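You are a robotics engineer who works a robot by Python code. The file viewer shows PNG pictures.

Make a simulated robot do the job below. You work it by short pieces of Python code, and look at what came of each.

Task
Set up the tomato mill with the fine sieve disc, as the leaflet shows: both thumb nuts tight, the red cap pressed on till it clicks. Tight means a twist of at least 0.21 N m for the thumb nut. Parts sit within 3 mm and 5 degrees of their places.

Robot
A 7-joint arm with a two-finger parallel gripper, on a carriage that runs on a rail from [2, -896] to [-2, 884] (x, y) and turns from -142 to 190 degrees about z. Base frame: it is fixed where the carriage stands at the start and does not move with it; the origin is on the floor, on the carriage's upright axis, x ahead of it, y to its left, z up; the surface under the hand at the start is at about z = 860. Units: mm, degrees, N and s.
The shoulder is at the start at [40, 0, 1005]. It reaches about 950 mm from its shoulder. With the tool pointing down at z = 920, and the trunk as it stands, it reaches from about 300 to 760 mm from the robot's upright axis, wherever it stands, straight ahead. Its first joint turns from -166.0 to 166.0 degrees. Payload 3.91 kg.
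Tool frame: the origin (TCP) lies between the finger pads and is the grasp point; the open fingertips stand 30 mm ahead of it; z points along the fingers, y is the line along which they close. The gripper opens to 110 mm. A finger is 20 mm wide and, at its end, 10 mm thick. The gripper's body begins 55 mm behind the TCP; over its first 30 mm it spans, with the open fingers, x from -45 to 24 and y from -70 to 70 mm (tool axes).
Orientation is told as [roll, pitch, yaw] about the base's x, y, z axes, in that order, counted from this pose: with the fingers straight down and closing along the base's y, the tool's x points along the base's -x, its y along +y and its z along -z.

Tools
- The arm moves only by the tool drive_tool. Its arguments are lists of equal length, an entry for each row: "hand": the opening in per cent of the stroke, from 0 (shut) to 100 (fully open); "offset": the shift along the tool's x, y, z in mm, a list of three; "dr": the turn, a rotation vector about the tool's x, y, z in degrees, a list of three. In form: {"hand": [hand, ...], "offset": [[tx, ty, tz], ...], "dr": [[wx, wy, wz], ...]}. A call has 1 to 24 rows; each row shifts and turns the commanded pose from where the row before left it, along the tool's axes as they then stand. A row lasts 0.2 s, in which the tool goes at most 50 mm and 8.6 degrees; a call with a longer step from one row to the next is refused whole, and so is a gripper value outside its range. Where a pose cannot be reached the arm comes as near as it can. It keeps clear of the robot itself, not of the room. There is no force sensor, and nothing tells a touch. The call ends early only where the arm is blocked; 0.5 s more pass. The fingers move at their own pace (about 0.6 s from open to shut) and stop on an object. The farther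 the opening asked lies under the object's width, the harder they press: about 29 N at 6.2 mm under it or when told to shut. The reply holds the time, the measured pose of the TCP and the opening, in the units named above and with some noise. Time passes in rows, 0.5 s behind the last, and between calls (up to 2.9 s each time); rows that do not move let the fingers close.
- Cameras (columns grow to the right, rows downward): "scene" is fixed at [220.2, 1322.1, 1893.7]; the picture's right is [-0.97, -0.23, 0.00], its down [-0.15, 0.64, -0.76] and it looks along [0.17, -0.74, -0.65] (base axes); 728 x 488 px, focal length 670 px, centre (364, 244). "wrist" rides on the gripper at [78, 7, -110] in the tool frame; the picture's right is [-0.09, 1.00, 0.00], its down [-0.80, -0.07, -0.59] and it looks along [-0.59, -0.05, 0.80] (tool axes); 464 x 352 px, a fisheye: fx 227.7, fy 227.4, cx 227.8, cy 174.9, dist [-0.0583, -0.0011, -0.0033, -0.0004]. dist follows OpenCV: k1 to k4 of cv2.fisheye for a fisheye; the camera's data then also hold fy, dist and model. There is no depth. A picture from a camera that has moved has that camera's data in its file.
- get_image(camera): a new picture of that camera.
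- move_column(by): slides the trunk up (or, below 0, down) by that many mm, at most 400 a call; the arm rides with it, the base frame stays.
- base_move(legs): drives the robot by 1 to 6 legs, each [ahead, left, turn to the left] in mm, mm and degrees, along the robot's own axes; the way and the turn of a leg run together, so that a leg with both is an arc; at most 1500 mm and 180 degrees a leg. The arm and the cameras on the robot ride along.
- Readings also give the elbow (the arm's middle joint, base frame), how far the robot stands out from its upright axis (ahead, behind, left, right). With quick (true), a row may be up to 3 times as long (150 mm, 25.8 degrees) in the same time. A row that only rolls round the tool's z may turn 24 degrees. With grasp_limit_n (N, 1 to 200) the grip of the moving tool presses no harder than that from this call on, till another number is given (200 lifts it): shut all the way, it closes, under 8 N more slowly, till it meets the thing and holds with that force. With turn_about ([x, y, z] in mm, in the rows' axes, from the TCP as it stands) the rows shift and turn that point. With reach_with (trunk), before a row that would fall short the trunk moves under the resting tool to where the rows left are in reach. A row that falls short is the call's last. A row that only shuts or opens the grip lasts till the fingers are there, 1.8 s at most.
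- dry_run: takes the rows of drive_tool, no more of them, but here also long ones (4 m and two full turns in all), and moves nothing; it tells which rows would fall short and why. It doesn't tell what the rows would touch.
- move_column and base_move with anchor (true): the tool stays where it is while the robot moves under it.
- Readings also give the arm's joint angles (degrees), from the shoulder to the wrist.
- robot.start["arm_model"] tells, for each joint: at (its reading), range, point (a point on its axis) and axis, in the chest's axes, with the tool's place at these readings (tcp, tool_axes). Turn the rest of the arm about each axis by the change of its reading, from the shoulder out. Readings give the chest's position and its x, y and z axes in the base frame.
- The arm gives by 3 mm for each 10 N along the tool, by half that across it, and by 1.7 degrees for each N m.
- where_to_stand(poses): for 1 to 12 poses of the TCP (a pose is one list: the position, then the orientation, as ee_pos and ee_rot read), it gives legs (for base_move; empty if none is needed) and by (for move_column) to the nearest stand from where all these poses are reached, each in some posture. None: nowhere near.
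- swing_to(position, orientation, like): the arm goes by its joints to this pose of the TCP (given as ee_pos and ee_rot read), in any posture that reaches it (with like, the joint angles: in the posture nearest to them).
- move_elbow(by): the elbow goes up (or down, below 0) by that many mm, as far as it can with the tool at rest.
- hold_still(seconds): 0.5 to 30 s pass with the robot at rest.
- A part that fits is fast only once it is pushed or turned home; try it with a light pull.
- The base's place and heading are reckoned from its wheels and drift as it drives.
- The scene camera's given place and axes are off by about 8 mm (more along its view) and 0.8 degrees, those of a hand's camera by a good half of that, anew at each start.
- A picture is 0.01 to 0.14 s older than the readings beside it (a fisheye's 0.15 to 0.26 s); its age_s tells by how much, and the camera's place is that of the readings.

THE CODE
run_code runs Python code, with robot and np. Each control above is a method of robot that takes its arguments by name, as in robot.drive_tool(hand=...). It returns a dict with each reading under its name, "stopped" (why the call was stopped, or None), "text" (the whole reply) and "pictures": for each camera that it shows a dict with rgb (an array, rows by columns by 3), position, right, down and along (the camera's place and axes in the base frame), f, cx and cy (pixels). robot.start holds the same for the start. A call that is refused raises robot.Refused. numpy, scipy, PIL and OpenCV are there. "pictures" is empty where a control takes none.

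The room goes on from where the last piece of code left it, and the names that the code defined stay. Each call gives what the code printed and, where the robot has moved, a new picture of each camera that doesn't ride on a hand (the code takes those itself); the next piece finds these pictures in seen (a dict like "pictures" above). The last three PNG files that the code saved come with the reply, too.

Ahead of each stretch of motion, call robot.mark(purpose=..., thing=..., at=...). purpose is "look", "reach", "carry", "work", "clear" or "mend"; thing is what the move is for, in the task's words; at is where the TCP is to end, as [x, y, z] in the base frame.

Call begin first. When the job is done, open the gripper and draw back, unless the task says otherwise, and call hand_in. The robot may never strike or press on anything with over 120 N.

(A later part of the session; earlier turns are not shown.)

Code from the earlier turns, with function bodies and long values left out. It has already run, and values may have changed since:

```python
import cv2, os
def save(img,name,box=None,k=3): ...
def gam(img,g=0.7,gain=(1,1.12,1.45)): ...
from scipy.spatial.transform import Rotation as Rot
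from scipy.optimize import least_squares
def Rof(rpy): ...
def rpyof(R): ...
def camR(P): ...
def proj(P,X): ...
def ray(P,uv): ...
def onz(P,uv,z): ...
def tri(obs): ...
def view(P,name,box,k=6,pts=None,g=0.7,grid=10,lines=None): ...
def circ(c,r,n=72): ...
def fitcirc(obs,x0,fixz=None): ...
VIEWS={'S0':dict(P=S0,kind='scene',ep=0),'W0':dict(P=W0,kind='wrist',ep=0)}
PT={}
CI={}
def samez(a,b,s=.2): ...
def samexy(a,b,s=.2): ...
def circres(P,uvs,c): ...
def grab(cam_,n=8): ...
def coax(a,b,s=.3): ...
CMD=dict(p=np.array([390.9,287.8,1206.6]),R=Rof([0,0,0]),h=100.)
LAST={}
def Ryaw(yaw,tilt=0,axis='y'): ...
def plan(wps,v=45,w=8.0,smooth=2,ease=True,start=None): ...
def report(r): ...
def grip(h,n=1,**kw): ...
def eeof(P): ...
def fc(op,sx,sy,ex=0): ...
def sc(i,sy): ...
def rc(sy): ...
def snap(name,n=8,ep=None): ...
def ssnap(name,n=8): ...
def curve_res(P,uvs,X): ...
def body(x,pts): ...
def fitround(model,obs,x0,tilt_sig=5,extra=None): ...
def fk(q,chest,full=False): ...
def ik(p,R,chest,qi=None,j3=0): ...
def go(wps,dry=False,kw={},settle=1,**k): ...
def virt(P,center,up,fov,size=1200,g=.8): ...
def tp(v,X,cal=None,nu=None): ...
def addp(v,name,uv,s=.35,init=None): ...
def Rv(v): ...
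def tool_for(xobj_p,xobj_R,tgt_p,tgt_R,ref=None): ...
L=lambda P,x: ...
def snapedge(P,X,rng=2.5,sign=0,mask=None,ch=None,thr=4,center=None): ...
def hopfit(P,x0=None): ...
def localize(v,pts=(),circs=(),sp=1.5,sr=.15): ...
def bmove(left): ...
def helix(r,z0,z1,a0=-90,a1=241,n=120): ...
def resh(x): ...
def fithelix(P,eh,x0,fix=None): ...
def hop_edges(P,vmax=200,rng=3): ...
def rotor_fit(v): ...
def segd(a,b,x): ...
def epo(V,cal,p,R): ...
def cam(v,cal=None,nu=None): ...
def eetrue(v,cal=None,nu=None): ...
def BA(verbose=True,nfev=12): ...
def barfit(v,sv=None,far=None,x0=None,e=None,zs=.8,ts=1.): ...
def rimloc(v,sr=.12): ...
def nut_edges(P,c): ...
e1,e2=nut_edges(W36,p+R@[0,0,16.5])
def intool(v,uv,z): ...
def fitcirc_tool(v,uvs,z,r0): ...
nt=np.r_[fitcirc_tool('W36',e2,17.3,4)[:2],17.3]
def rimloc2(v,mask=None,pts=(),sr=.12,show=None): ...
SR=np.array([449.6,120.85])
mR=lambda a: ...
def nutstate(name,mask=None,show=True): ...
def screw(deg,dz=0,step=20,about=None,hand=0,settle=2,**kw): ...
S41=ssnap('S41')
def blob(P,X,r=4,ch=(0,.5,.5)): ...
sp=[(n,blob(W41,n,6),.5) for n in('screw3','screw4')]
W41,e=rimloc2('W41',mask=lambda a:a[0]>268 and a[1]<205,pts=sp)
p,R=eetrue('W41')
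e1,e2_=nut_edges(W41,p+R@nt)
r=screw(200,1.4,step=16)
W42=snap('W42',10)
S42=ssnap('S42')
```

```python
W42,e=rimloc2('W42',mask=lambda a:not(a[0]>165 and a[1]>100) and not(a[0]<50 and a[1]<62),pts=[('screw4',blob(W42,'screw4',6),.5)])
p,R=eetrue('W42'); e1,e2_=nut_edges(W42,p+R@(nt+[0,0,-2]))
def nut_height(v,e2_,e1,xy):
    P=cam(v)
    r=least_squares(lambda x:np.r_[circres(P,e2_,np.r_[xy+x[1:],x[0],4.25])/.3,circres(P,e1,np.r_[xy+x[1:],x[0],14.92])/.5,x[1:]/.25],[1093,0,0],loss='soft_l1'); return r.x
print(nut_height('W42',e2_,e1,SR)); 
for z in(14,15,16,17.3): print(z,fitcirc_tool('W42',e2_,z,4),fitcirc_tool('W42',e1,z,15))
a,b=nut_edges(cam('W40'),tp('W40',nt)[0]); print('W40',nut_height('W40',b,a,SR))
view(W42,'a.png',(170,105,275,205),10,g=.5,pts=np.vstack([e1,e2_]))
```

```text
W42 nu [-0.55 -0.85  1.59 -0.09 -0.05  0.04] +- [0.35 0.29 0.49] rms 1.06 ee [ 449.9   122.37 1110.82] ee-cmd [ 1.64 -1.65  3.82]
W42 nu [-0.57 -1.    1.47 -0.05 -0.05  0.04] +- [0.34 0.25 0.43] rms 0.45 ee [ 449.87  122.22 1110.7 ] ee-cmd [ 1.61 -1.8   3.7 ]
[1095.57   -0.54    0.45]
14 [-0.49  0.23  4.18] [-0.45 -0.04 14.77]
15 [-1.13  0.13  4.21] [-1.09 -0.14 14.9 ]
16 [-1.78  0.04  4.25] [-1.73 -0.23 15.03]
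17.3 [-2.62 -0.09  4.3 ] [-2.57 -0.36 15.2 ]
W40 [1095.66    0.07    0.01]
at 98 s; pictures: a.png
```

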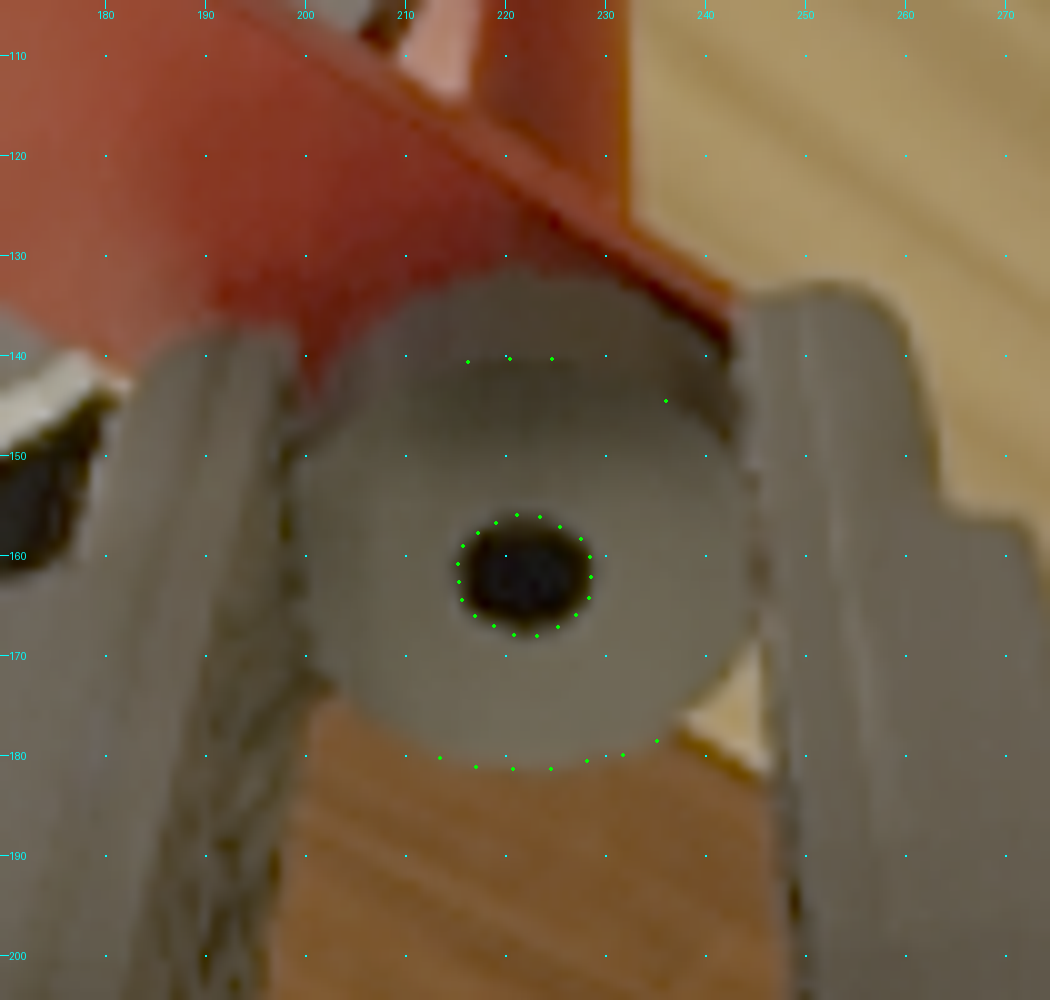

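```python
grip(42,1)
W43=snap('W43',10)
def wind(deg,to,hand=42,step=21,settle=2):
    n=int(np.ceil(abs(deg)/step)); a=deg/n; d=(np.array(to)-CMD['p'])/n; R=CMD['R'].copy(); rows=dict(hand=[hand]*(n+settle),offset=[],dr=[])
    for i in range(n): rows['offset'].append((R.T@d).tolist()); rows['dr'].append([0,0,a]); R=R@Rv([0,0,a])
    rows['offset']+=[[0,0,0]]*settle; rows['dr']+=[[0,0,0]]*settle
    r=robot.drive_tool(**rows); CMD.update(p=np.array(to,float),R=R,h=hand); report(r)
    if r['stopped']: print(r['text'])
    return r
r=wind(-330,[447.6,123.1,1110.5])
print(r['text'].split('\n')[6])
W44=snap('W44',10); S44=ssnap('S44',16)
W43,e=rimloc2('W43',mask=lambda a:not(a[0]>165 and a[1]>100) and not(a[0]<50 and a[1]<62),pts=[('screw4',blob(W43,'screw4',6),.5)])
view(W44,'a.png',(0,0,464,240),3,grid=20,lines=[proj(W44,circ(CI['h2in'],CI['h2in'][3]))],pts=proj(W44,[PT[k] for k in PT if not k.startswith('t_')]))
view(W43,'b.png',(170,105,275,205),8,g=.5)
view(S44,'c.png',(365,135,410,175),20)
```

```text
t 98.3 pos [ 450.3  121.3 1109.3] err [ 2.04 -2.72  2.3 ] roterr [-0.21  0.09  0.3 ] open 46.0 J [-12.3, 12.8, 4.5, 115.5, -1.5, 51.8, 156.9] stopped None
W43 ee [ 450.82  122.68 1108.31] [   0.04   -0.16 -139.57] err [ 2.56 -1.33  1.31]
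t 102.2 pos [ 449.9  120.  1110.6] err [ 2.3 -3.1  0.1] roterr [-0.31  0.05  0.2 ] open 46.0 J [34.3, 21.7, 60.3, 115.4, -23.2, 55.9, -152.9] stopped None
joints allow a turn about the tool's z of: [350.0, -60.0]
W44 ee [ 450.18  121.69 1111.03] [   0.27   -0.05 -169.59] err [ 2.58 -1.41  0.53]
W43 nu [ 0.22 -0.18  1.71 -0.04 -0.03  0.  ] +- [0.33 0.25 0.42] rms 1.06 ee [ 450.4   122.21 1109.95] ee-cmd [ 2.14 -1.8   2.95]
W43 nu [ 0.22 -0.32  1.64 -0.01 -0.03  0.  ] +- [0.33 0.24 0.4 ] rms 0.33 ee [ 450.4   122.07 1109.88] ee-cmd [ 2.14 -1.94  2.88]
at 102 s; pictures: scene, a.png, b.png, c.png
```

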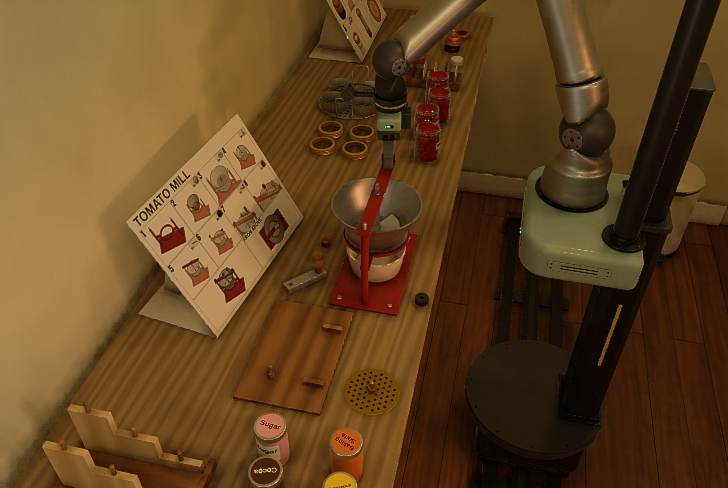

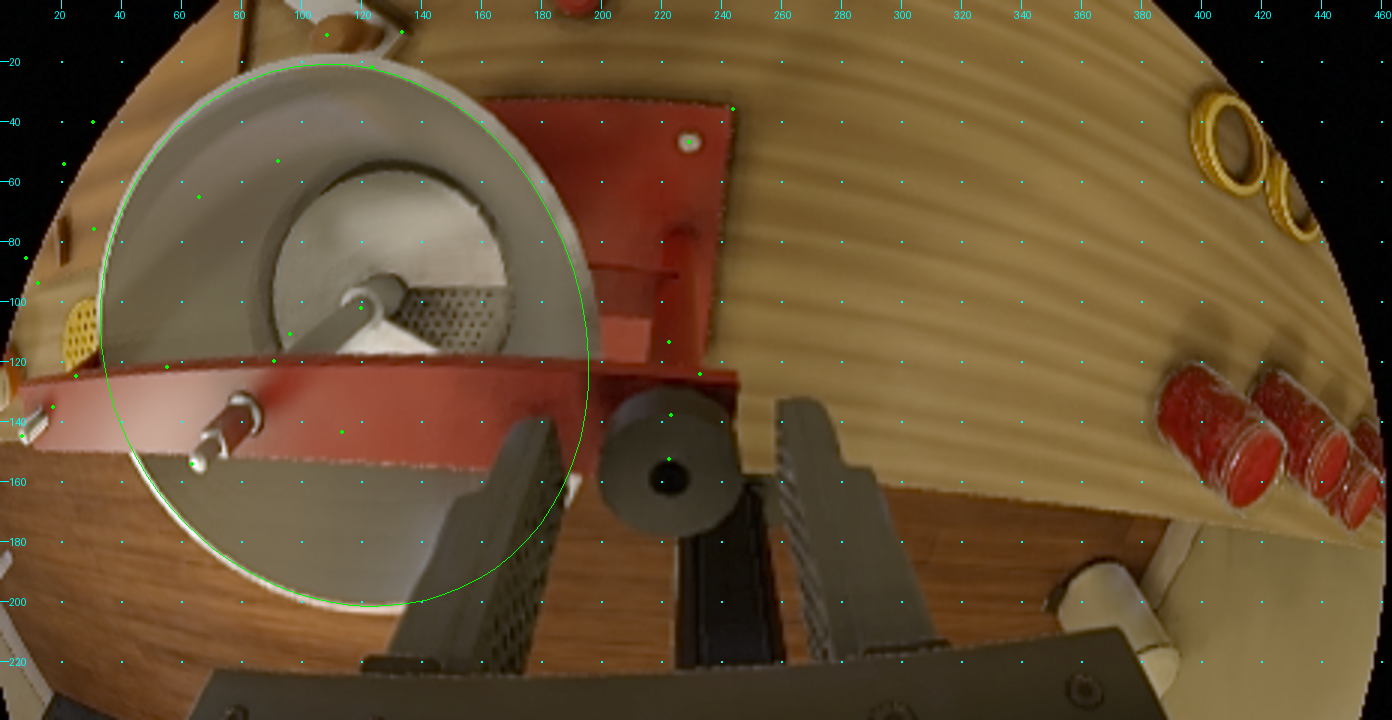

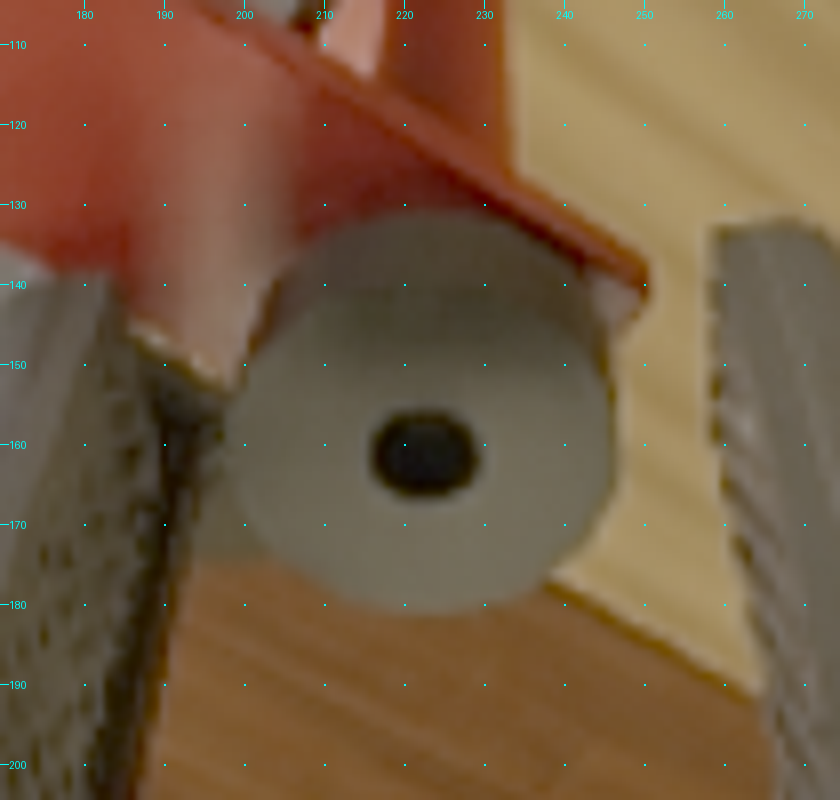

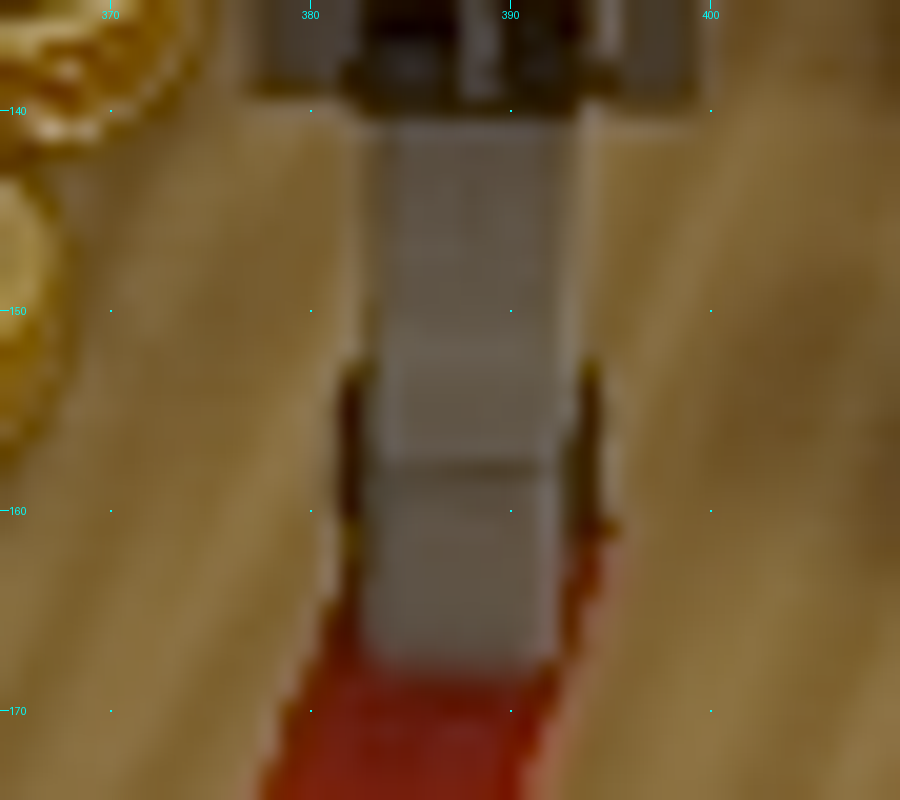

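```python
W44,e=rimloc2('W44',mask=lambda a:not(a[0]>130 and a[1]>108) and not(a[0]<50 and 115<a[1]<155),pts=[('screw4',blob(W44,'screw4',6),.5)])
def nut_free(v,xy,z0):
    P=cam(v); c=np.r_[xy,z0]
    for it in range(2):
        b=snapedge(P,circ(c,4.2,20)[:-1],rng=2.5,sign=1,thr=1.5)
        a=snapedge(P,circ(c,14.92,48)[:-1],rng=2.5,sign=0,thr=1.5,mask=lambda u:u[1]>proj(P,c)[0,1]-3)
        x=nut_height(v,b,a,xy); c=np.r_[xy+x[1:],x[0]]
    r=least_squares(lambda x:np.r_[circres(P,b,np.r_[x,4.2])/.3,circres(P,a,np.r_[x,14.92])/.4],c,loss='soft_l1')
    print(v,'with xy prior',x,'free',r.x); return a,b
a3,b3=nut_free('W43',SR,1095); a4,b4=nut_free('W44',SR,1095)
view(W44,'a.png',(170,105,275,205),10,g=.5,pts=np.vstack([a4,b4]),lines=[proj(W44,circ([*SR,z],14.92)) for z in(1095,1083.3)])
print(tri([(cam('W43'),b3.mean(0)),(cam('W44'),b4.mean(0))]))
print('scene nut top centre for z 1090,1093,1096',proj(S44,[[*SR,z] for z in(1090,1093,1096)]))
```

```text
W44 nu [ 0.56  0.21  0.9  -0.03 -0.01 -0.  ] +- [0.29 0.2  0.33] rms 0.71 ee [ 450.1   121.61 1111.87] ee-cmd [ 2.5  -1.49  1.37]
W44 nu [ 0.55  0.2   0.9  -0.02 -0.02 -0.  ] +- [0.29 0.2  0.32] rms 0.26 ee [ 450.09  121.6  1111.86] ee-cmd [ 2.49 -1.5   1.36]
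W43 with xy prior [1094.29    0.18    0.12] free [ 450.34  121.34 1095.24]
W44 with xy prior [1094.66    0.15    0.05] free [ 450.29  120.92 1095.44]
(array([ 449.67,  120.92, 1094.24]), [array([-0.1,  0.2]), array([-0. , -0.2])])
scene nut top centre for z 1090,1093,1096 [[387.99 156.02]
 [388.02 154.86]
 [388.06 153.7 ]]
at 102 s; pictures: a.png
```

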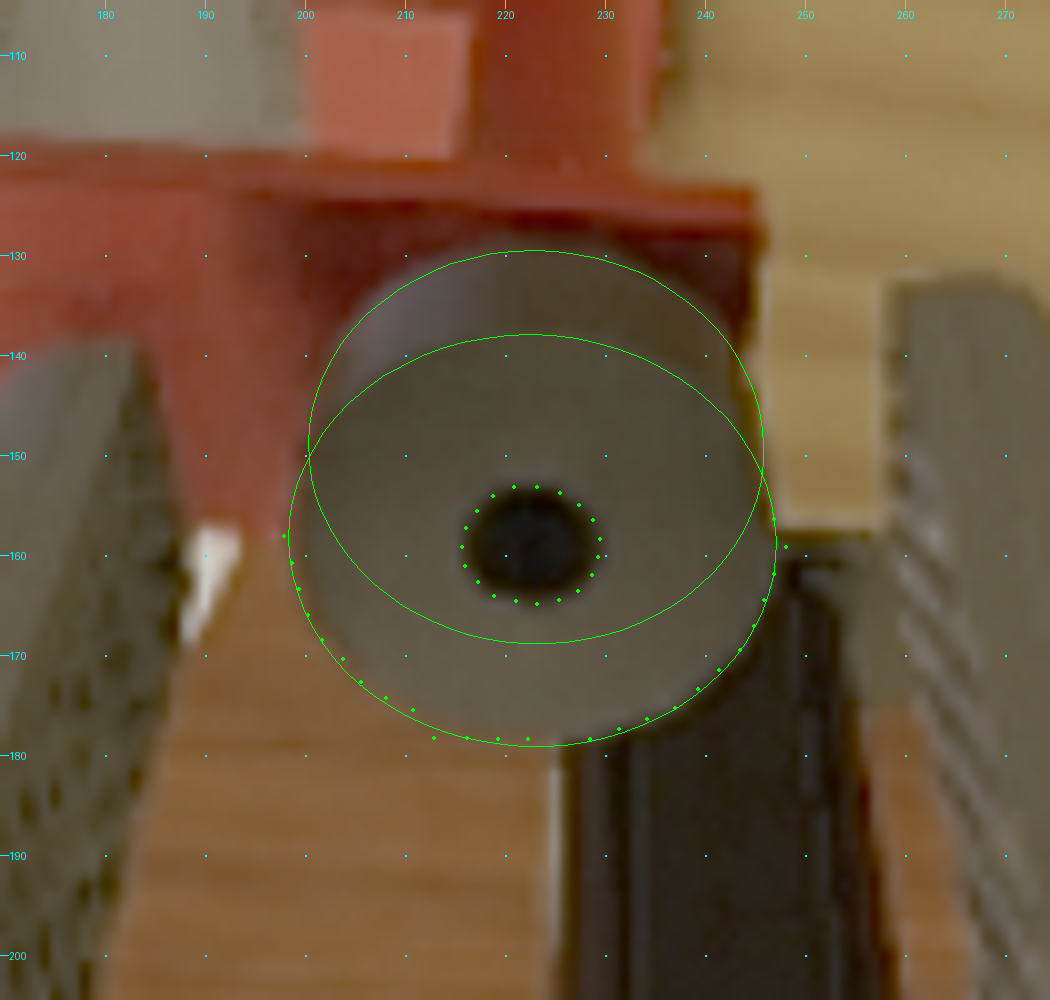

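```python
grip(0,1,grasp_limit_n=20)
r=screw(335,1.3,step=19,about=[0,0,0])
print(r['text'].split('\n')[6])
W45=snap('W45',8)
grip(42,1)
W46=snap('W46',10)
mE=lambda a:not(a[0]>165 and a[1]>100) and not(a[0]<55 and a[1]<66)
W46,e=rimloc2('W46',mask=mE,pts=[('screw4',blob(W46,'screw4',6),.5)])
a,b=nut_free('W46',SR,1093)
view(W45,'a.png',(170,105,275,205),7,g=.5)
view(W46,'b.png',(170,105,275,205),7,g=.5,pts=np.vstack([a,b]))
```

```text
t 103.2 pos [ 450.   120.  1110.5] err [ 2.4 -3.1  0. ] roterr [-0.31  0.05  0.2 ] open 28.7 J [34.4, 21.7, 60.3, 115.4, -23.2, 55.9, -152.9] stopped None
t 107.3 pos [ 450.1  120.4 1109.6] err [ 2.5 -2.7  0.4] roterr [-0.06  0.08  0.3 ] open 28.6 J [-12.7, 12.6, 3.9, 115.5, -1.2, 52.1, 161.6] stopped None
joints allow a turn about the tool's z of: [10.0, -360.0]
W45 ee [ 450.58  120.34 1109.93] [  -0.01   -0.09 -144.71] err [ 2.98 -2.76  0.73]
t 107.9 pos [ 450.1  120.4 1109.7] err [ 2.5 -2.7  0.5] roterr [-0.14  0.02  0.2 ] open 45.8 J [-12.6, 12.6, 3.9, 115.5, -1.2, 52.1, 161.6] stopped None
W46 ee [ 450.55  120.38 1109.93] [  -0.02   -0.1  -144.73] err [ 2.95 -2.72  0.73]
W46 nu [ 0.12  1.06  1.25 -0.05 -0.01 -0.01] +- [0.33 0.25 0.42] rms 0.92 ee [ 450.03  121.14 1111.11] ee-cmd [ 2.43 -1.96  1.91]
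W46 nu [ 0.06  0.9   1.14 -0.01 -0.02 -0.01] +- [0.33 0.23 0.4 ] rms 0.35 ee [ 449.97  120.98 1111.  ] ee-cmd [ 2.37 -2.12  1.8 ]
W46 with xy prior [1093.26    0.13    0.05] free [ 450.14  121.12 1093.95]
at 108 s; pictures: scene, a.png, b.png
```

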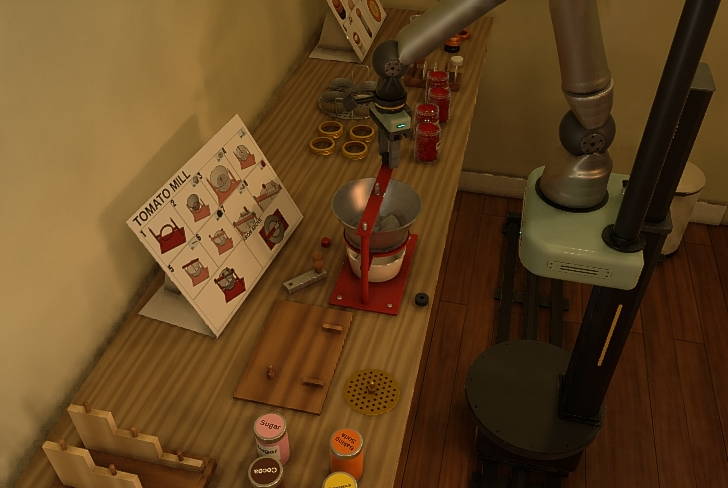

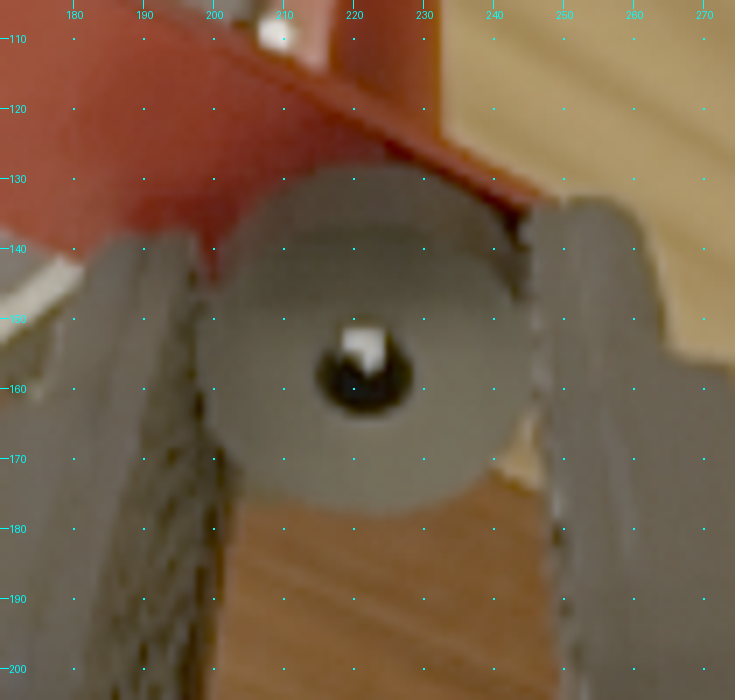

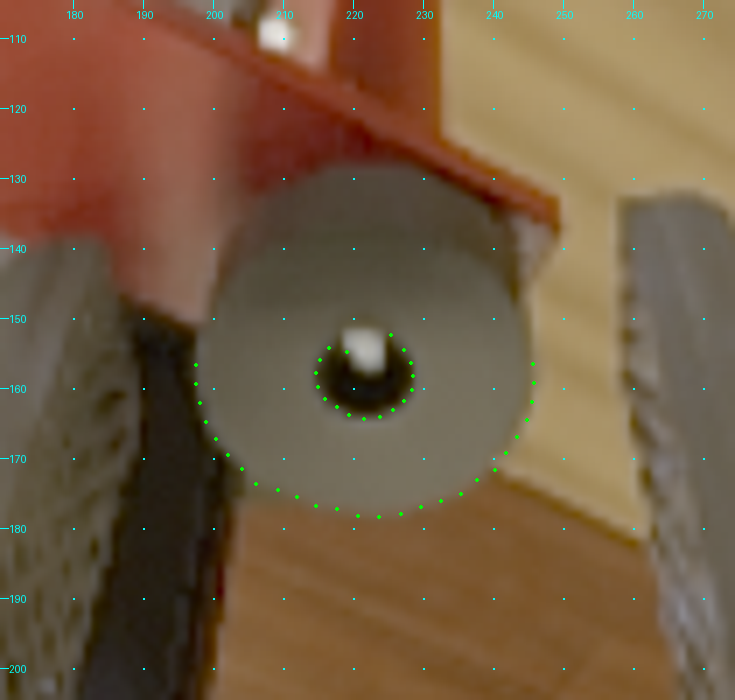

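```python
def yawlag(v):
    V=VIEWS[v]; return np.degrees(Rot.from_matrix(V['ee'][1]@V['cmd']['R'].T).as_rotvec())[2]
cnt=[47]
def stroke(xy,z0,mask,screwn,deg=335,dz=1.15,N=20,lift=0.):
    wind(-deg,CMD['p']+[0,0,lift],settle=0)
    grip(0,1,grasp_limit_n=N)
    screw(deg,dz,step=19,about=[0,0,0])
    a='W%d'%cnt[0]; b='W%d'%(cnt[0]+1); cnt[0]+=2
    snap(a,8); l1=np.degrees(Rot.from_matrix(Rof(LAST['ee_rot'])@CMD['R'].T).as_rotvec())[2]
    grip(42,1); P=snap(b,10); l2=np.degrees(Rot.from_matrix(Rof(LAST['ee_rot'])@CMD['R'].T).as_rotvec())[2]
    P,e=rimloc2(b,mask=mask,pts=[(screwn,blob(P,screwn,6),.5)])
    ea,eb_=nut_free(b,xy,z0); print('yaw lag held',round(yawlag(a),2),round(l1,2),'released',round(yawlag(b),2),round(l2,2))
    view(cam(a),'a.png',(170,105,275,205),6,g=.5); view(P,'b.png',(170,105,275,205),6,g=.5,pts=np.vstack([ea,eb_]))
    return yawlag(a)-yawlag(b)
stroke(SR,1092,mE,'screw4')
```

```text
t 111.7 pos [ 450.5  120.6 1109.3] err [ 2.9 -2.5  0.1] roterr [-0.39 -0.07  0.3 ] open 45.8 J [34.0, 21.8, 60.0, 115.5, -23.5, 55.6, -152.7] stopped None
t 112.5 pos [ 450.3  120.6 1109.4] err [ 2.7 -2.5  0.2] roterr [-0.49 -0.09  0.6 ] open 28.2 J [34.0, 21.8, 60.0, 115.5, -23.5, 55.6, -152.8] stopped None
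t 116.6 pos [ 449.   120.5 1108.1] err [ 1.4  -2.6   0.05] roterr [-0.2   0.11  0.1 ] open 27.9 J [-13.8, 12.7, 2.8, 115.6, -1.0, 51.7, 161.8] stopped None
W47 ee [ 452.16  121.48 1108.32] [   0.08   -0.09 -145.02] err [ 4.56 -1.62  0.27]
t 117.2 pos [ 448.6  120.6 1108.1] err [ 1.   -2.5   0.05] roterr [-0.3  -0.09  0.4 ] open 45.9 J [-13.7, 12.6, 2.8, 115.9, -1.0, 51.5, 161.4] stopped None
W48 ee [ 449.19  122.05 1106.77] [   0.14   -0.14 -144.54] err [ 1.59 -1.05 -1.28]
W48 nu [ 0.78 -0.48  1.99 -0.04  0.03 -0.03] +- [0.35 0.25 0.41] rms 1.79 ee [ 449.33  121.28 1108.7 ] ee-cmd [ 1.73 -1.82  0.65]
W48 nu [ 0.69 -0.75  1.83  0.03  0.01 -0.03] +- [0.34 0.24 0.4 ] rms 0.39 ee [ 449.24  121.01 1108.53] ee-cmd [ 1.64 -2.09  0.48]
W48 with xy prior [1091.79    0.25   -0.  ] free [ 450.45  121.17 1092.75]
yaw lag held -0.02 0.1 released 0.46 0.4
at 117 s; pictures: scene, a.png, b.png
```

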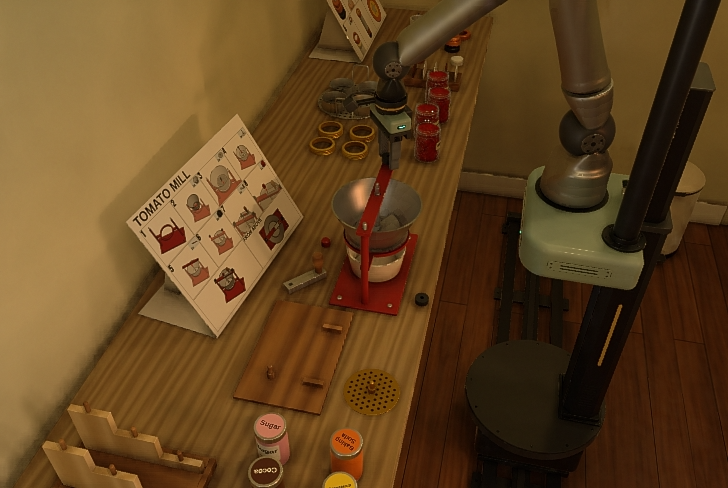

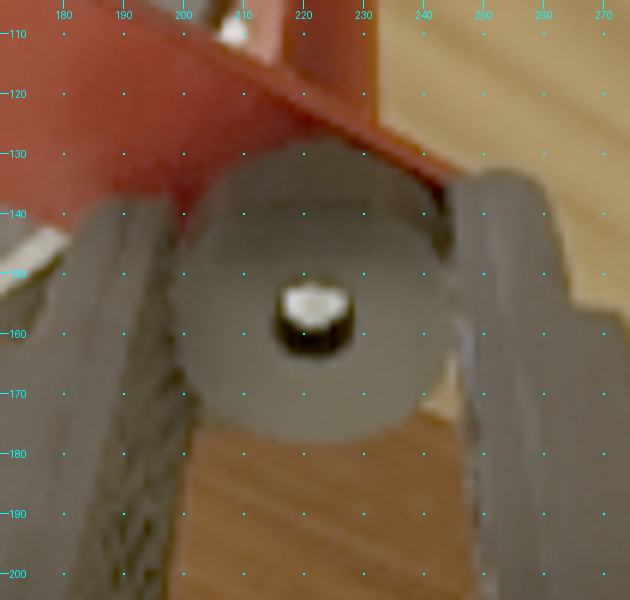

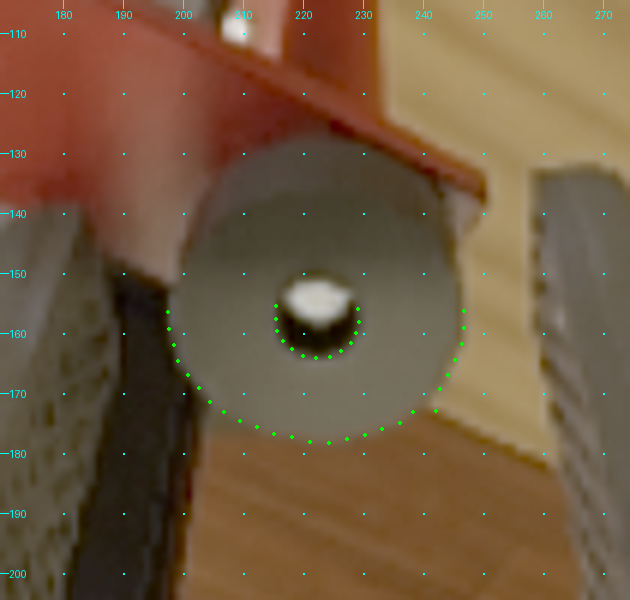

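```python
stroke(SR,1090.6,mE,'screw4',lift=0.5,dz=1.0)
```

```text
t 120.9 pos [ 449.8  121.3 1107.3] err [ 2.2  -1.8  -1.25] roterr [-0.18 -0.13  0.5 ] open 45.9 J [33.8, 21.8, 59.5, 115.8, -23.3, 55.0, -153.1] stopped None
t 121.8 pos [ 449.9  121.5 1107.5] err [ 2.3  -1.6  -1.05] roterr [-0.38 -0.17  0.2 ] open 28.6 J [33.7, 21.7, 59.5, 115.8, -23.3, 55.0, -152.9] stopped None
t 125.9 pos [ 449.   121.  1106.5] err [ 1.4  -2.1  -1.05] roterr [-0.2   0.11  0.4 ] open 28.7 J [-14.5, 12.9, 2.0, 115.7, -0.8, 51.5, 161.2] stopped None
W49 ee [ 451.35  121.58 1107.36] [   0.11   -0.13 -144.59] err [ 3.75 -1.52 -0.19]
t 126.5 pos [ 450.3  121.8 1105.1] err [ 2.7  -1.3  -2.45] roterr [-0.34  0.13  0.1 ] open 46.4 J [-14.6, 13.0, 2.0, 115.8, -0.8, 51.4, 161.5] stopped None
W50 ee [ 449.52  122.35 1105.17] [   0.15   -0.14 -144.81] err [ 1.92 -0.75 -2.38]
W50 nu [ 0.81  0.44  1.57  0.01  0.03 -0.02] +- [0.34 0.24 0.39] rms 1.07 ee [ 449.7   122.49 1106.67] ee-cmd [ 2.1  -0.61 -0.88]
W50 nu [ 0.76  0.24  1.45  0.05  0.01 -0.02] +- [0.34 0.25 0.42] rms 0.44 ee [ 449.64  122.3  1106.56] ee-cmd [ 2.04 -0.8  -0.99]
W50 with xy prior [1091.1     0.32    0.01] free [ 450.71  121.31 1092.33]
yaw lag held 0.41 0.4 released 0.19 0.1
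at 127 s; pictures: scene, a.png, b.png
```

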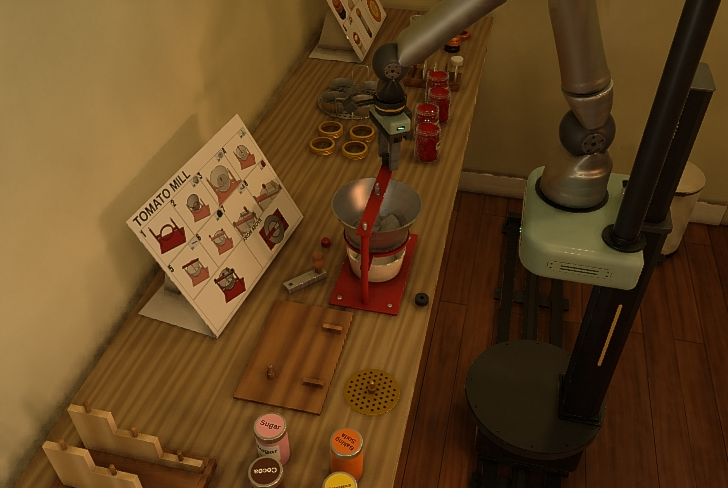

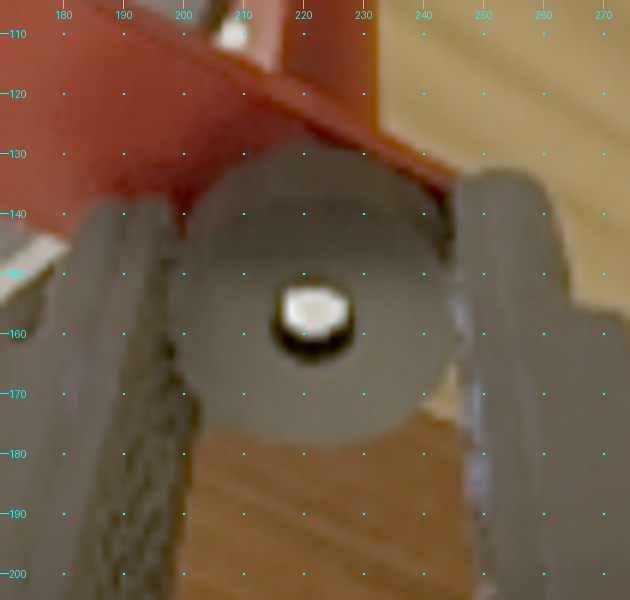

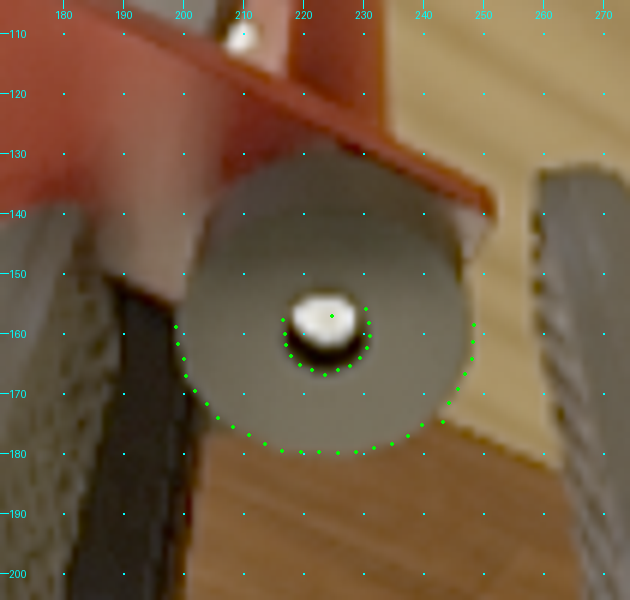

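```python
def bgfit(va,vb,mask):
    """yaw/translation of the tool between two hand pictures from the still background (direct alignment on known planes)"""
    A=cam(va); B=VIEWS[vb]['P']
    ga=cv2.GaussianBlur(A['rgb'].mean(2).astype(np.float32),(0,0),1.0); gb=cv2.GaussianBlur(B['rgb'].mean(2).astype(np.float32),(0,0),1.0)
    p0=cv2.goodFeaturesToTrack(ga,150,0.01,6,mask=mask)
    p1,st,er=cv2.calcOpticalFlowPyrLK(np.clip(ga*1.5,0,255).astype(np.uint8),np.clip(gb*1.5,0,255).astype(np.uint8),p0,None,winSize=(15,15),maxLevel=2)
    p0=p0[st[:,0]==1,0];p1=p1[st[:,0]==1,0]
    d0=ray(A,p0); d1=ray(A,p1); X=np.array([A['position']+d*min(1500,(860-A['position'][2])/d[2] if d[2]<-.05 else 1500) for d in d0])
    X=np.array([x if x[0]>312 else A['position']+d*min(2500,(0-A['position'][2])/d[2] if d[2]<-.05 else 2500) for x,d in zip(X,d0)])
    c=eetrue(va)[0]
    def res(x):
        Q=dict(A); Rn=Rv(x[3:]); Q['position']=Rn@(A['position']-c)+c+x[:3]; Q['right'],Q['down'],Q['along']=(Rn@camR(A)).T
        return np.r_[((proj(Q,X)-p1)/.15).ravel(),x[:3]/3,x[3:]/1]
    r=least_squares(res,np.zeros(6),loss='cauchy'); sd=np.sqrt(np.diag(np.linalg.pinv(r.jac.T@r.jac))); print(va,vb,len(p0),'motion',r.x,'+-',sd); return r.x
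mk=np.zeros((352,464),np.uint8); mk[8:205,290:440]=1; mk[20:125,240:300]=1; mk[168:212,20:140]=1
yy,xx=np.mgrid[:352,:464]; mk[np.hypot(xx-228,yy-175)>218]=0
bgfit('W45','W46',mk);bgfit('W47','W48',mk);bgfit('W49','W50',mk)
wind(-335,CMD['p']+[0,0,3.0],settle=0)
grip(0,1,grasp_limit_n=20)
screw(335,0.7,step=19,about=[0,0,0],settle=0)
W51=snap('W51',10)
bgfit('W50','W51',mk)
view(W51,'a.png',(170,105,275,205),6,g=.5)
```

```text
W45 W46 92 motion [-0.06  0.03  0.34  0.   -0.05 -0.2 ] +- [0.19 0.18 0.24 0.03 0.02 0.02]
W47 W48 110 motion [-1.37  0.16 -1.07 -0.01 -0.03 -0.64] +- [0.23 0.22 0.31 0.04 0.03 0.02]
W49 W50 102 motion [-0.57  0.22 -0.48  0.14  0.08 -0.44] +- [0.26 0.27 0.36 0.05 0.03 0.02]
t 130.2 pos [ 449.6  121.1 1108.7] err [ 2.   -2.   -1.85] roterr [-0.28 -0.15  0.6 ] open 46.4 J [33.5, 21.1, 59.1, 115.9, -22.5, 55.0, -153.6] stopped None
t 131.1 pos [ 449.5  120.8 1107.6] err [ 1.9  -2.3  -2.95] roterr [-0.2  -0.04  0.8 ] open 28.6 J [33.5, 21.3, 59.1, 115.8, -22.6, 55.1, -153.9] stopped None
t 135.3 pos [ 449.8  120.7 1110.6] err [ 2.2  -2.4   0.75] roterr [ 0.06 -0.08  0.6 ] open 29.1 J [-13.8, 12.5, 2.6, 115.7, -0.8, 51.7, 160.9] stopped None
W51 ee [ 449.31  121.06 1109.  ] [  -0.     -0.   -144.31] err [ 1.71 -2.04 -0.85]
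W50 W51 101 motion [ 0.21 -1.36  3.44  0.11 -0.16  0.85] +- [0.23 0.21 0.3  0.03 0.03 0.02]
at 135 s; pictures: scene, a.png
```

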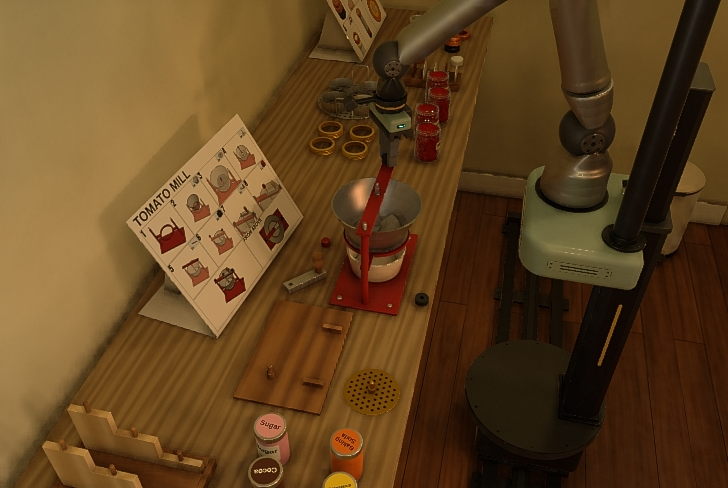

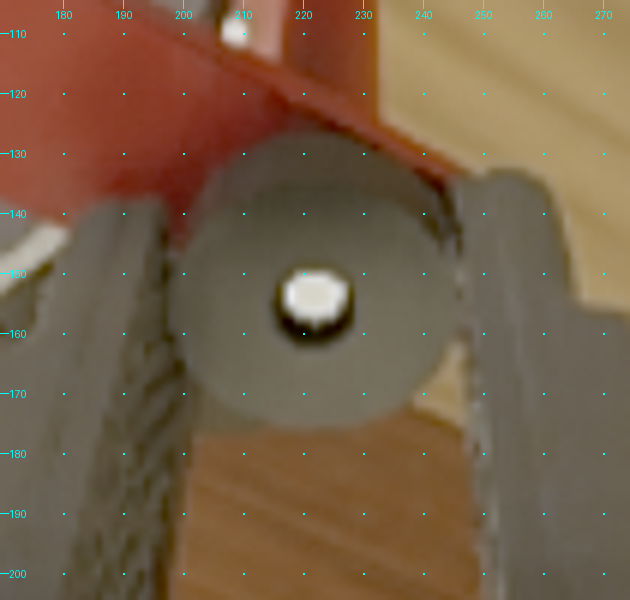

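```python
r=robot.drive_tool(hand=[0]*4,offset=[[0,0,0]]*4,dr=[[0,0,0],[0,0,4],[0,0,4],[0,0,0]],grasp_limit_n=200); CMD['R']=CMD['R']@Rv([0,0,8]); report(r)
W52=snap('W52',12)
robot.mark(purpose='clear',thing='thumb nut',at=[449,121,1150])
grip(42,1)
W53=snap('W53',12)
bgfit('W52','W53',mk)
W53,e=rimloc2('W53',mask=mE,pts=[('screw4',blob(W53,'screw4',6),.5)]); a,b=nut_free('W53',SR,1090)
view(W52,'a.png',(170,105,275,205),6,g=.5); view(W53,'b.png',(170,105,275,205),6,g=.5)
```

```text
t 136.4 pos [ 449.8  120.7 1110.6] err [ 2.2  -2.4   0.75] roterr [-0.09 -0.05  0.9 ] open 28.6 J [-14.8, 12.6, 1.5, 115.7, -0.5, 51.7, 168.4] stopped None
W52 ee [ 450.36  121.91 1109.  ] [   0.02   -0.   -152.17] err [ 2.76 -1.19 -0.85]
t 137.0 pos [ 449.8  120.8 1110.6] err [ 2.2  -2.3   0.75] roterr [-0.13 -0.18  0.3 ] open 46.8 J [-14.9, 12.6, 1.4, 115.7, -0.4, 51.7, 168.9] stopped None
W53 ee [ 452.24  122.87 1109.43] [   0.02    0.05 -152.74] err [ 4.64 -0.23 -0.42]
W52 W53 127 motion [-0.6  -0.02 -0.72 -0.03 -0.05 -0.59] +- [0.15 0.14 0.21 0.02 0.02 0.01]
W53 nu [-2.06 -1.42  0.87 -0.02 -0.03  0.02] +- [0.33 0.21 0.33] rms 0.51 ee [ 449.54  121.16 1110.24] ee-cmd [ 1.94 -1.94  0.39]
W53 nu [-2.06 -1.42  0.87 -0.02 -0.03  0.02] +- [0.33 0.21 0.33] rms 0.51 ee [ 449.54  121.16 1110.24] ee-cmd [ 1.94 -1.94  0.39]
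W53 with xy prior [1090.76   -0.04    0.27] free [ 449.65  121.17 1090.95]
at 137 s; pictures: scene, a.png, b.png
```

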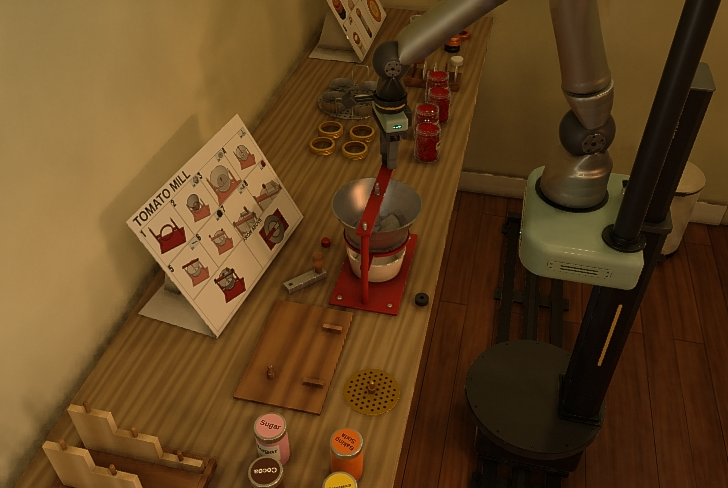

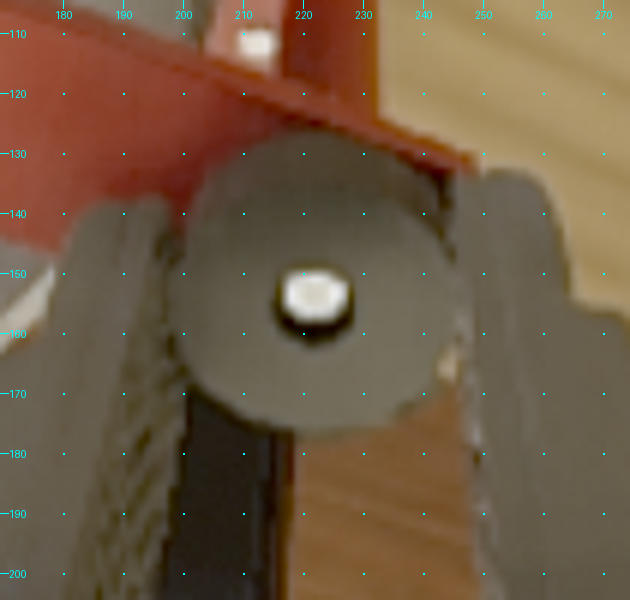

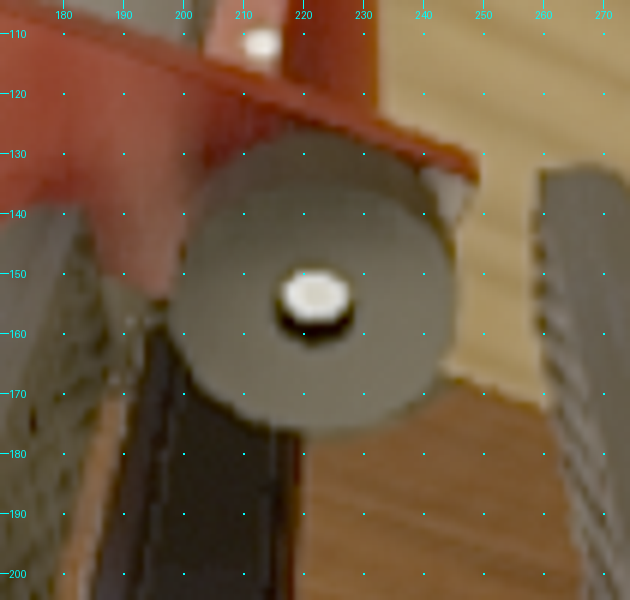

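```python
robot.mark(purpose='work',thing='thumb nut',at=[449,121,1108])
wind(-70,CMD['p']+[0,0,-1.5],settle=0,step=18)
grip(0,1,grasp_limit_n=200)
screw(62,0,step=12.5,about=[0,0,0],settle=1)
W54=snap('W54',12)
robot.mark(purpose='clear',thing='thumb nut',at=[449,121,1150])
r=robot.drive_tool(hand=[42]*2,offset=[[0,0,0]]*2,dr=[[0,0,0]]*2); CMD['h']=42; report(r)
W55=snap('W55',12)
bgfit('W54','W55',mk); print(yawlag('W54'),yawlag('W55'))
W55,e=rimloc2('W55',mask=mE,pts=[('screw4',blob(W55,'screw4',6),.5)]); a,b=nut_free('W55',SR,1090)
view(W54,'a.png',(170,105,275,205),6,g=.5); view(W55,'b.png',(170,105,275,205),6,g=.5)
```

```text
t 138.2 pos [ 449.6  121.1 1107.6] err [ 2.   -2.   -0.75] roterr [ 0.04 -0.3   0.6 ] open 46.8 J [-7.3, 12.8, 10.0, 115.9, -2.9, 51.4, 100.9] stopped None
t 138.7 pos [ 449.7  121.2 1107.5] err [ 2.1  -1.9  -0.85] roterr [ 0.04 -0.3   0.8 ] open 27.6 J [-7.3, 12.8, 10.0, 115.9, -2.9, 51.4, 100.7] stopped None
t 140.1 pos [ 449.7  121.1 1107.4] err [ 2.1  -2.   -0.95] roterr [-0.05 -0.28  1.2 ] open 28.3 J [-15.4, 12.6, 0.8, 115.9, -0.4, 51.3, 160.1] stopped None
W54 ee [ 450.62  121.58 1107.22] [   0.17    0.12 -143.84] err [ 3.02 -1.52 -1.13]
t 140.8 pos [ 448.6  120.  1107.9] err [ 1.   -3.1  -0.45] roterr [-0.11 -0.2   0.6 ] open 46.4 J [-15.5, 12.5, 0.8, 116.1, -0.4, 51.3, 160.6] stopped None
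W55 ee [ 448.92  121.48 1108.79] [   0.13    0.07 -144.52] err [ 1.32 -1.62  0.44]
W54 W55 116 motion [-1.33 -0.64 -0.72 -0.03 -0.01 -4.56] +- [0.22 0.22 0.4  0.05 0.03 0.02]
1.1596369478328106 0.4808518118756936
W55 nu [ 0.15 -0.37 -0.07 -0.04 -0.02  0.  ] +- [0.34 0.24 0.4 ] rms 1.64 ee [ 448.44  120.82 1108.65] ee-cmd [ 0.84 -2.28  0.3 ]
W55 nu [ 0.1  -0.55 -0.18  0.01 -0.03  0.  ] +- [0.33 0.23 0.4 ] rms 0.36 ee [ 448.39  120.64 1108.54] ee-cmd [ 0.79 -2.46  0.19]
W55 with xy prior [1090.54   -0.01    0.12] free [ 449.78  121.1  1090.9 ]
at 141 s; pictures: scene, a.png, b.png
```

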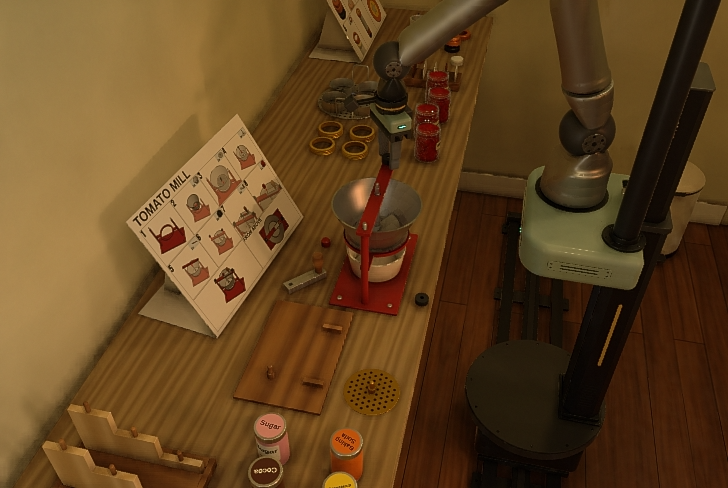

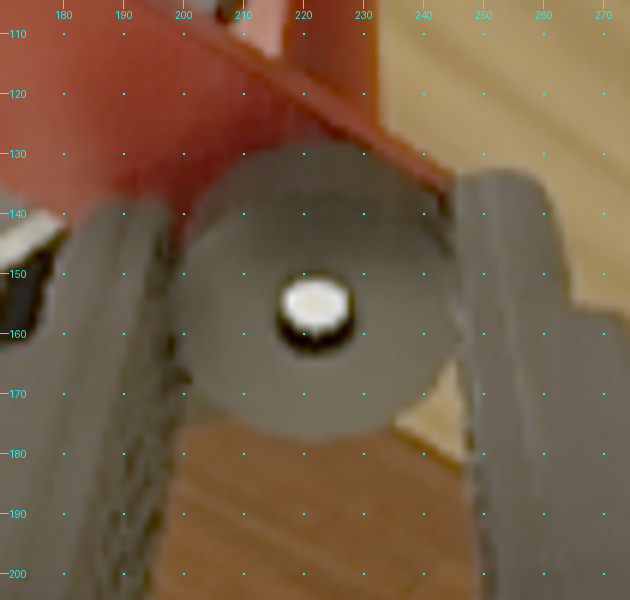

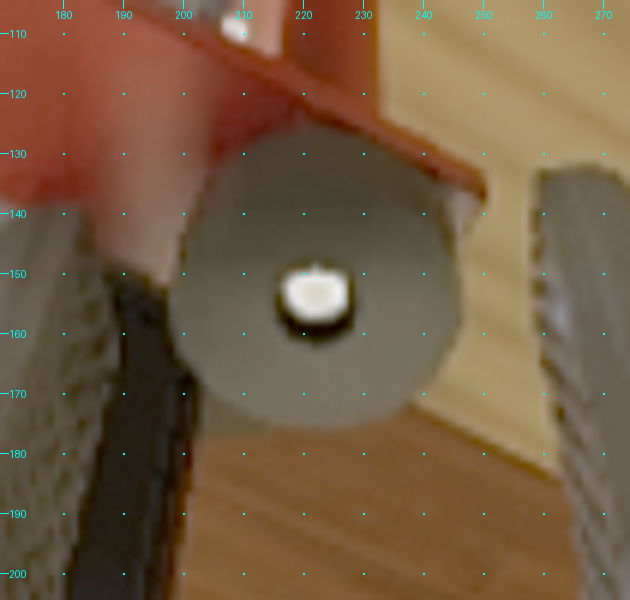

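```python
def resync():
    pass
go([(CMD['p']+[0,0,48],CMD['R'],42)],v=30,settle=0)
Ra=Ryaw(-35); NA=PT['nutA'][:2].copy(); out=(NA-CI['h2in'][:2]); out/=np.linalg.norm(out)
robot.mark(purpose='reach',thing='second thumb nut',at=[330,318,893])
go([([432,260,1165],Ryaw(-105),42),([350,350,1135],Ryaw(-62),42),(np.r_[NA+out*26,1070],Ryaw(-40),42),(np.r_[NA+out*24,940],Ra,42)],v=36,w=9,settle=0)
def rest(s=.5):
    r=robot.hold_still(seconds=s); LAST.update(r)
rest()
W56=snap('W56',12); S56=ssnap('S56',12)
view(W56,'a.png',(0,0,464,240),3,grid=20,pts=proj(W56,[PT[k] for k in PT if not k.startswith('t_')]))
view(S56,'b.png',(330,140,470,320),7)
```

```text
t 141.7 pos [ 447.7  121.2 1156. ] err [ 0.1  -1.9  -0.35] roterr [-0.11 -0.2   0.6 ] open 46.4 J [-15.7, 8.7, 0.7, 112.4, -0.3, 58.7, 160.7] stopped None
Traceback (most recent call last):
  File "code86", line 7, in <module>
    go([([432,260,1165],Ryaw(-105),42),([350,350,1135],Ryaw(-62),42),(np.r_[NA+out*26,1070],Ryaw(-40),42),(np.r_[NA+out*24,940],Ra,42)],v=36,w=9,settle=0)
    ~~^^^^^^^^^^^^^^^^^^^^^^^^^^^^^^^^^^^^^^^^^^^^^^^^^^^^^^^^^^^^^^^^^^^^^^^^^^^^^^^^^^^^^^^^^^^^^^^^^^^^^^^^^^^^^^^^^^^^^^^^^^^^^^^^^^^^^^^^^^^^^^^^^^^^
  File "code20", line 9, in go
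    r=robot.drive_tool(**{a:b[i:i+24] for a,b in rows.items()},**kw)
Refused: row 2 steps farther than a row can; nothing moved
at 142 s; pictures: scene
```

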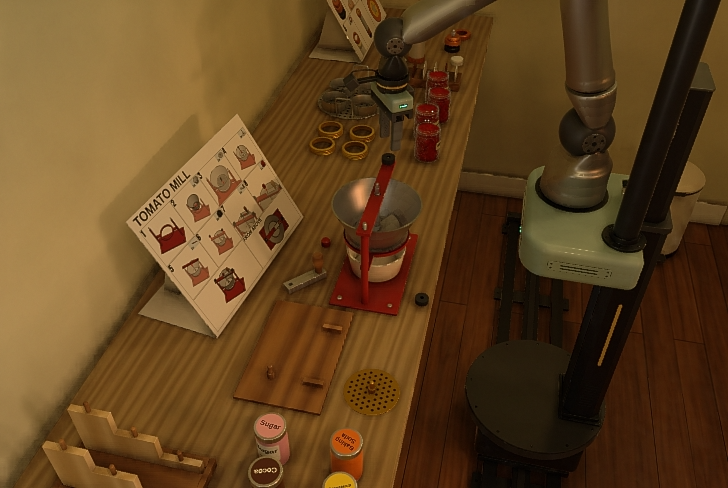

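```python
go([([432,260,1165],Ryaw(-105),42),([350,350,1135],Ryaw(-62),42),(np.r_[NA+out*26,1070],Ryaw(-40),42),(np.r_[NA+out*24,940],Ra,42)],v=36,w=8.3,settle=3)
W56=snap('W56',12); S56=ssnap('S56',12)
view(W56,'a.png',(0,0,464,240),3,grid=20,pts=proj(W56,[PT[k] for k in PT if not k.startswith('t_')]))
view(S56,'b.png',(330,140,470,320),7)
```

```text
t 146.0 pos [310.4 329.4 939.1] err [-0.24 -2.64 -0.9 ] roterr [-0.11 -0.16  0.3 ] open 46.4 J [-33.0, 33.0, 20.6, 122.6, -24.6, 28.3, 106.8] stopped None
W56 ee [310.27 329.4  938.41] [ -0.06  -0.3  -34.58] err [-0.37 -2.64 -1.59]
at 146 s; pictures: scene, a.png, b.png
```

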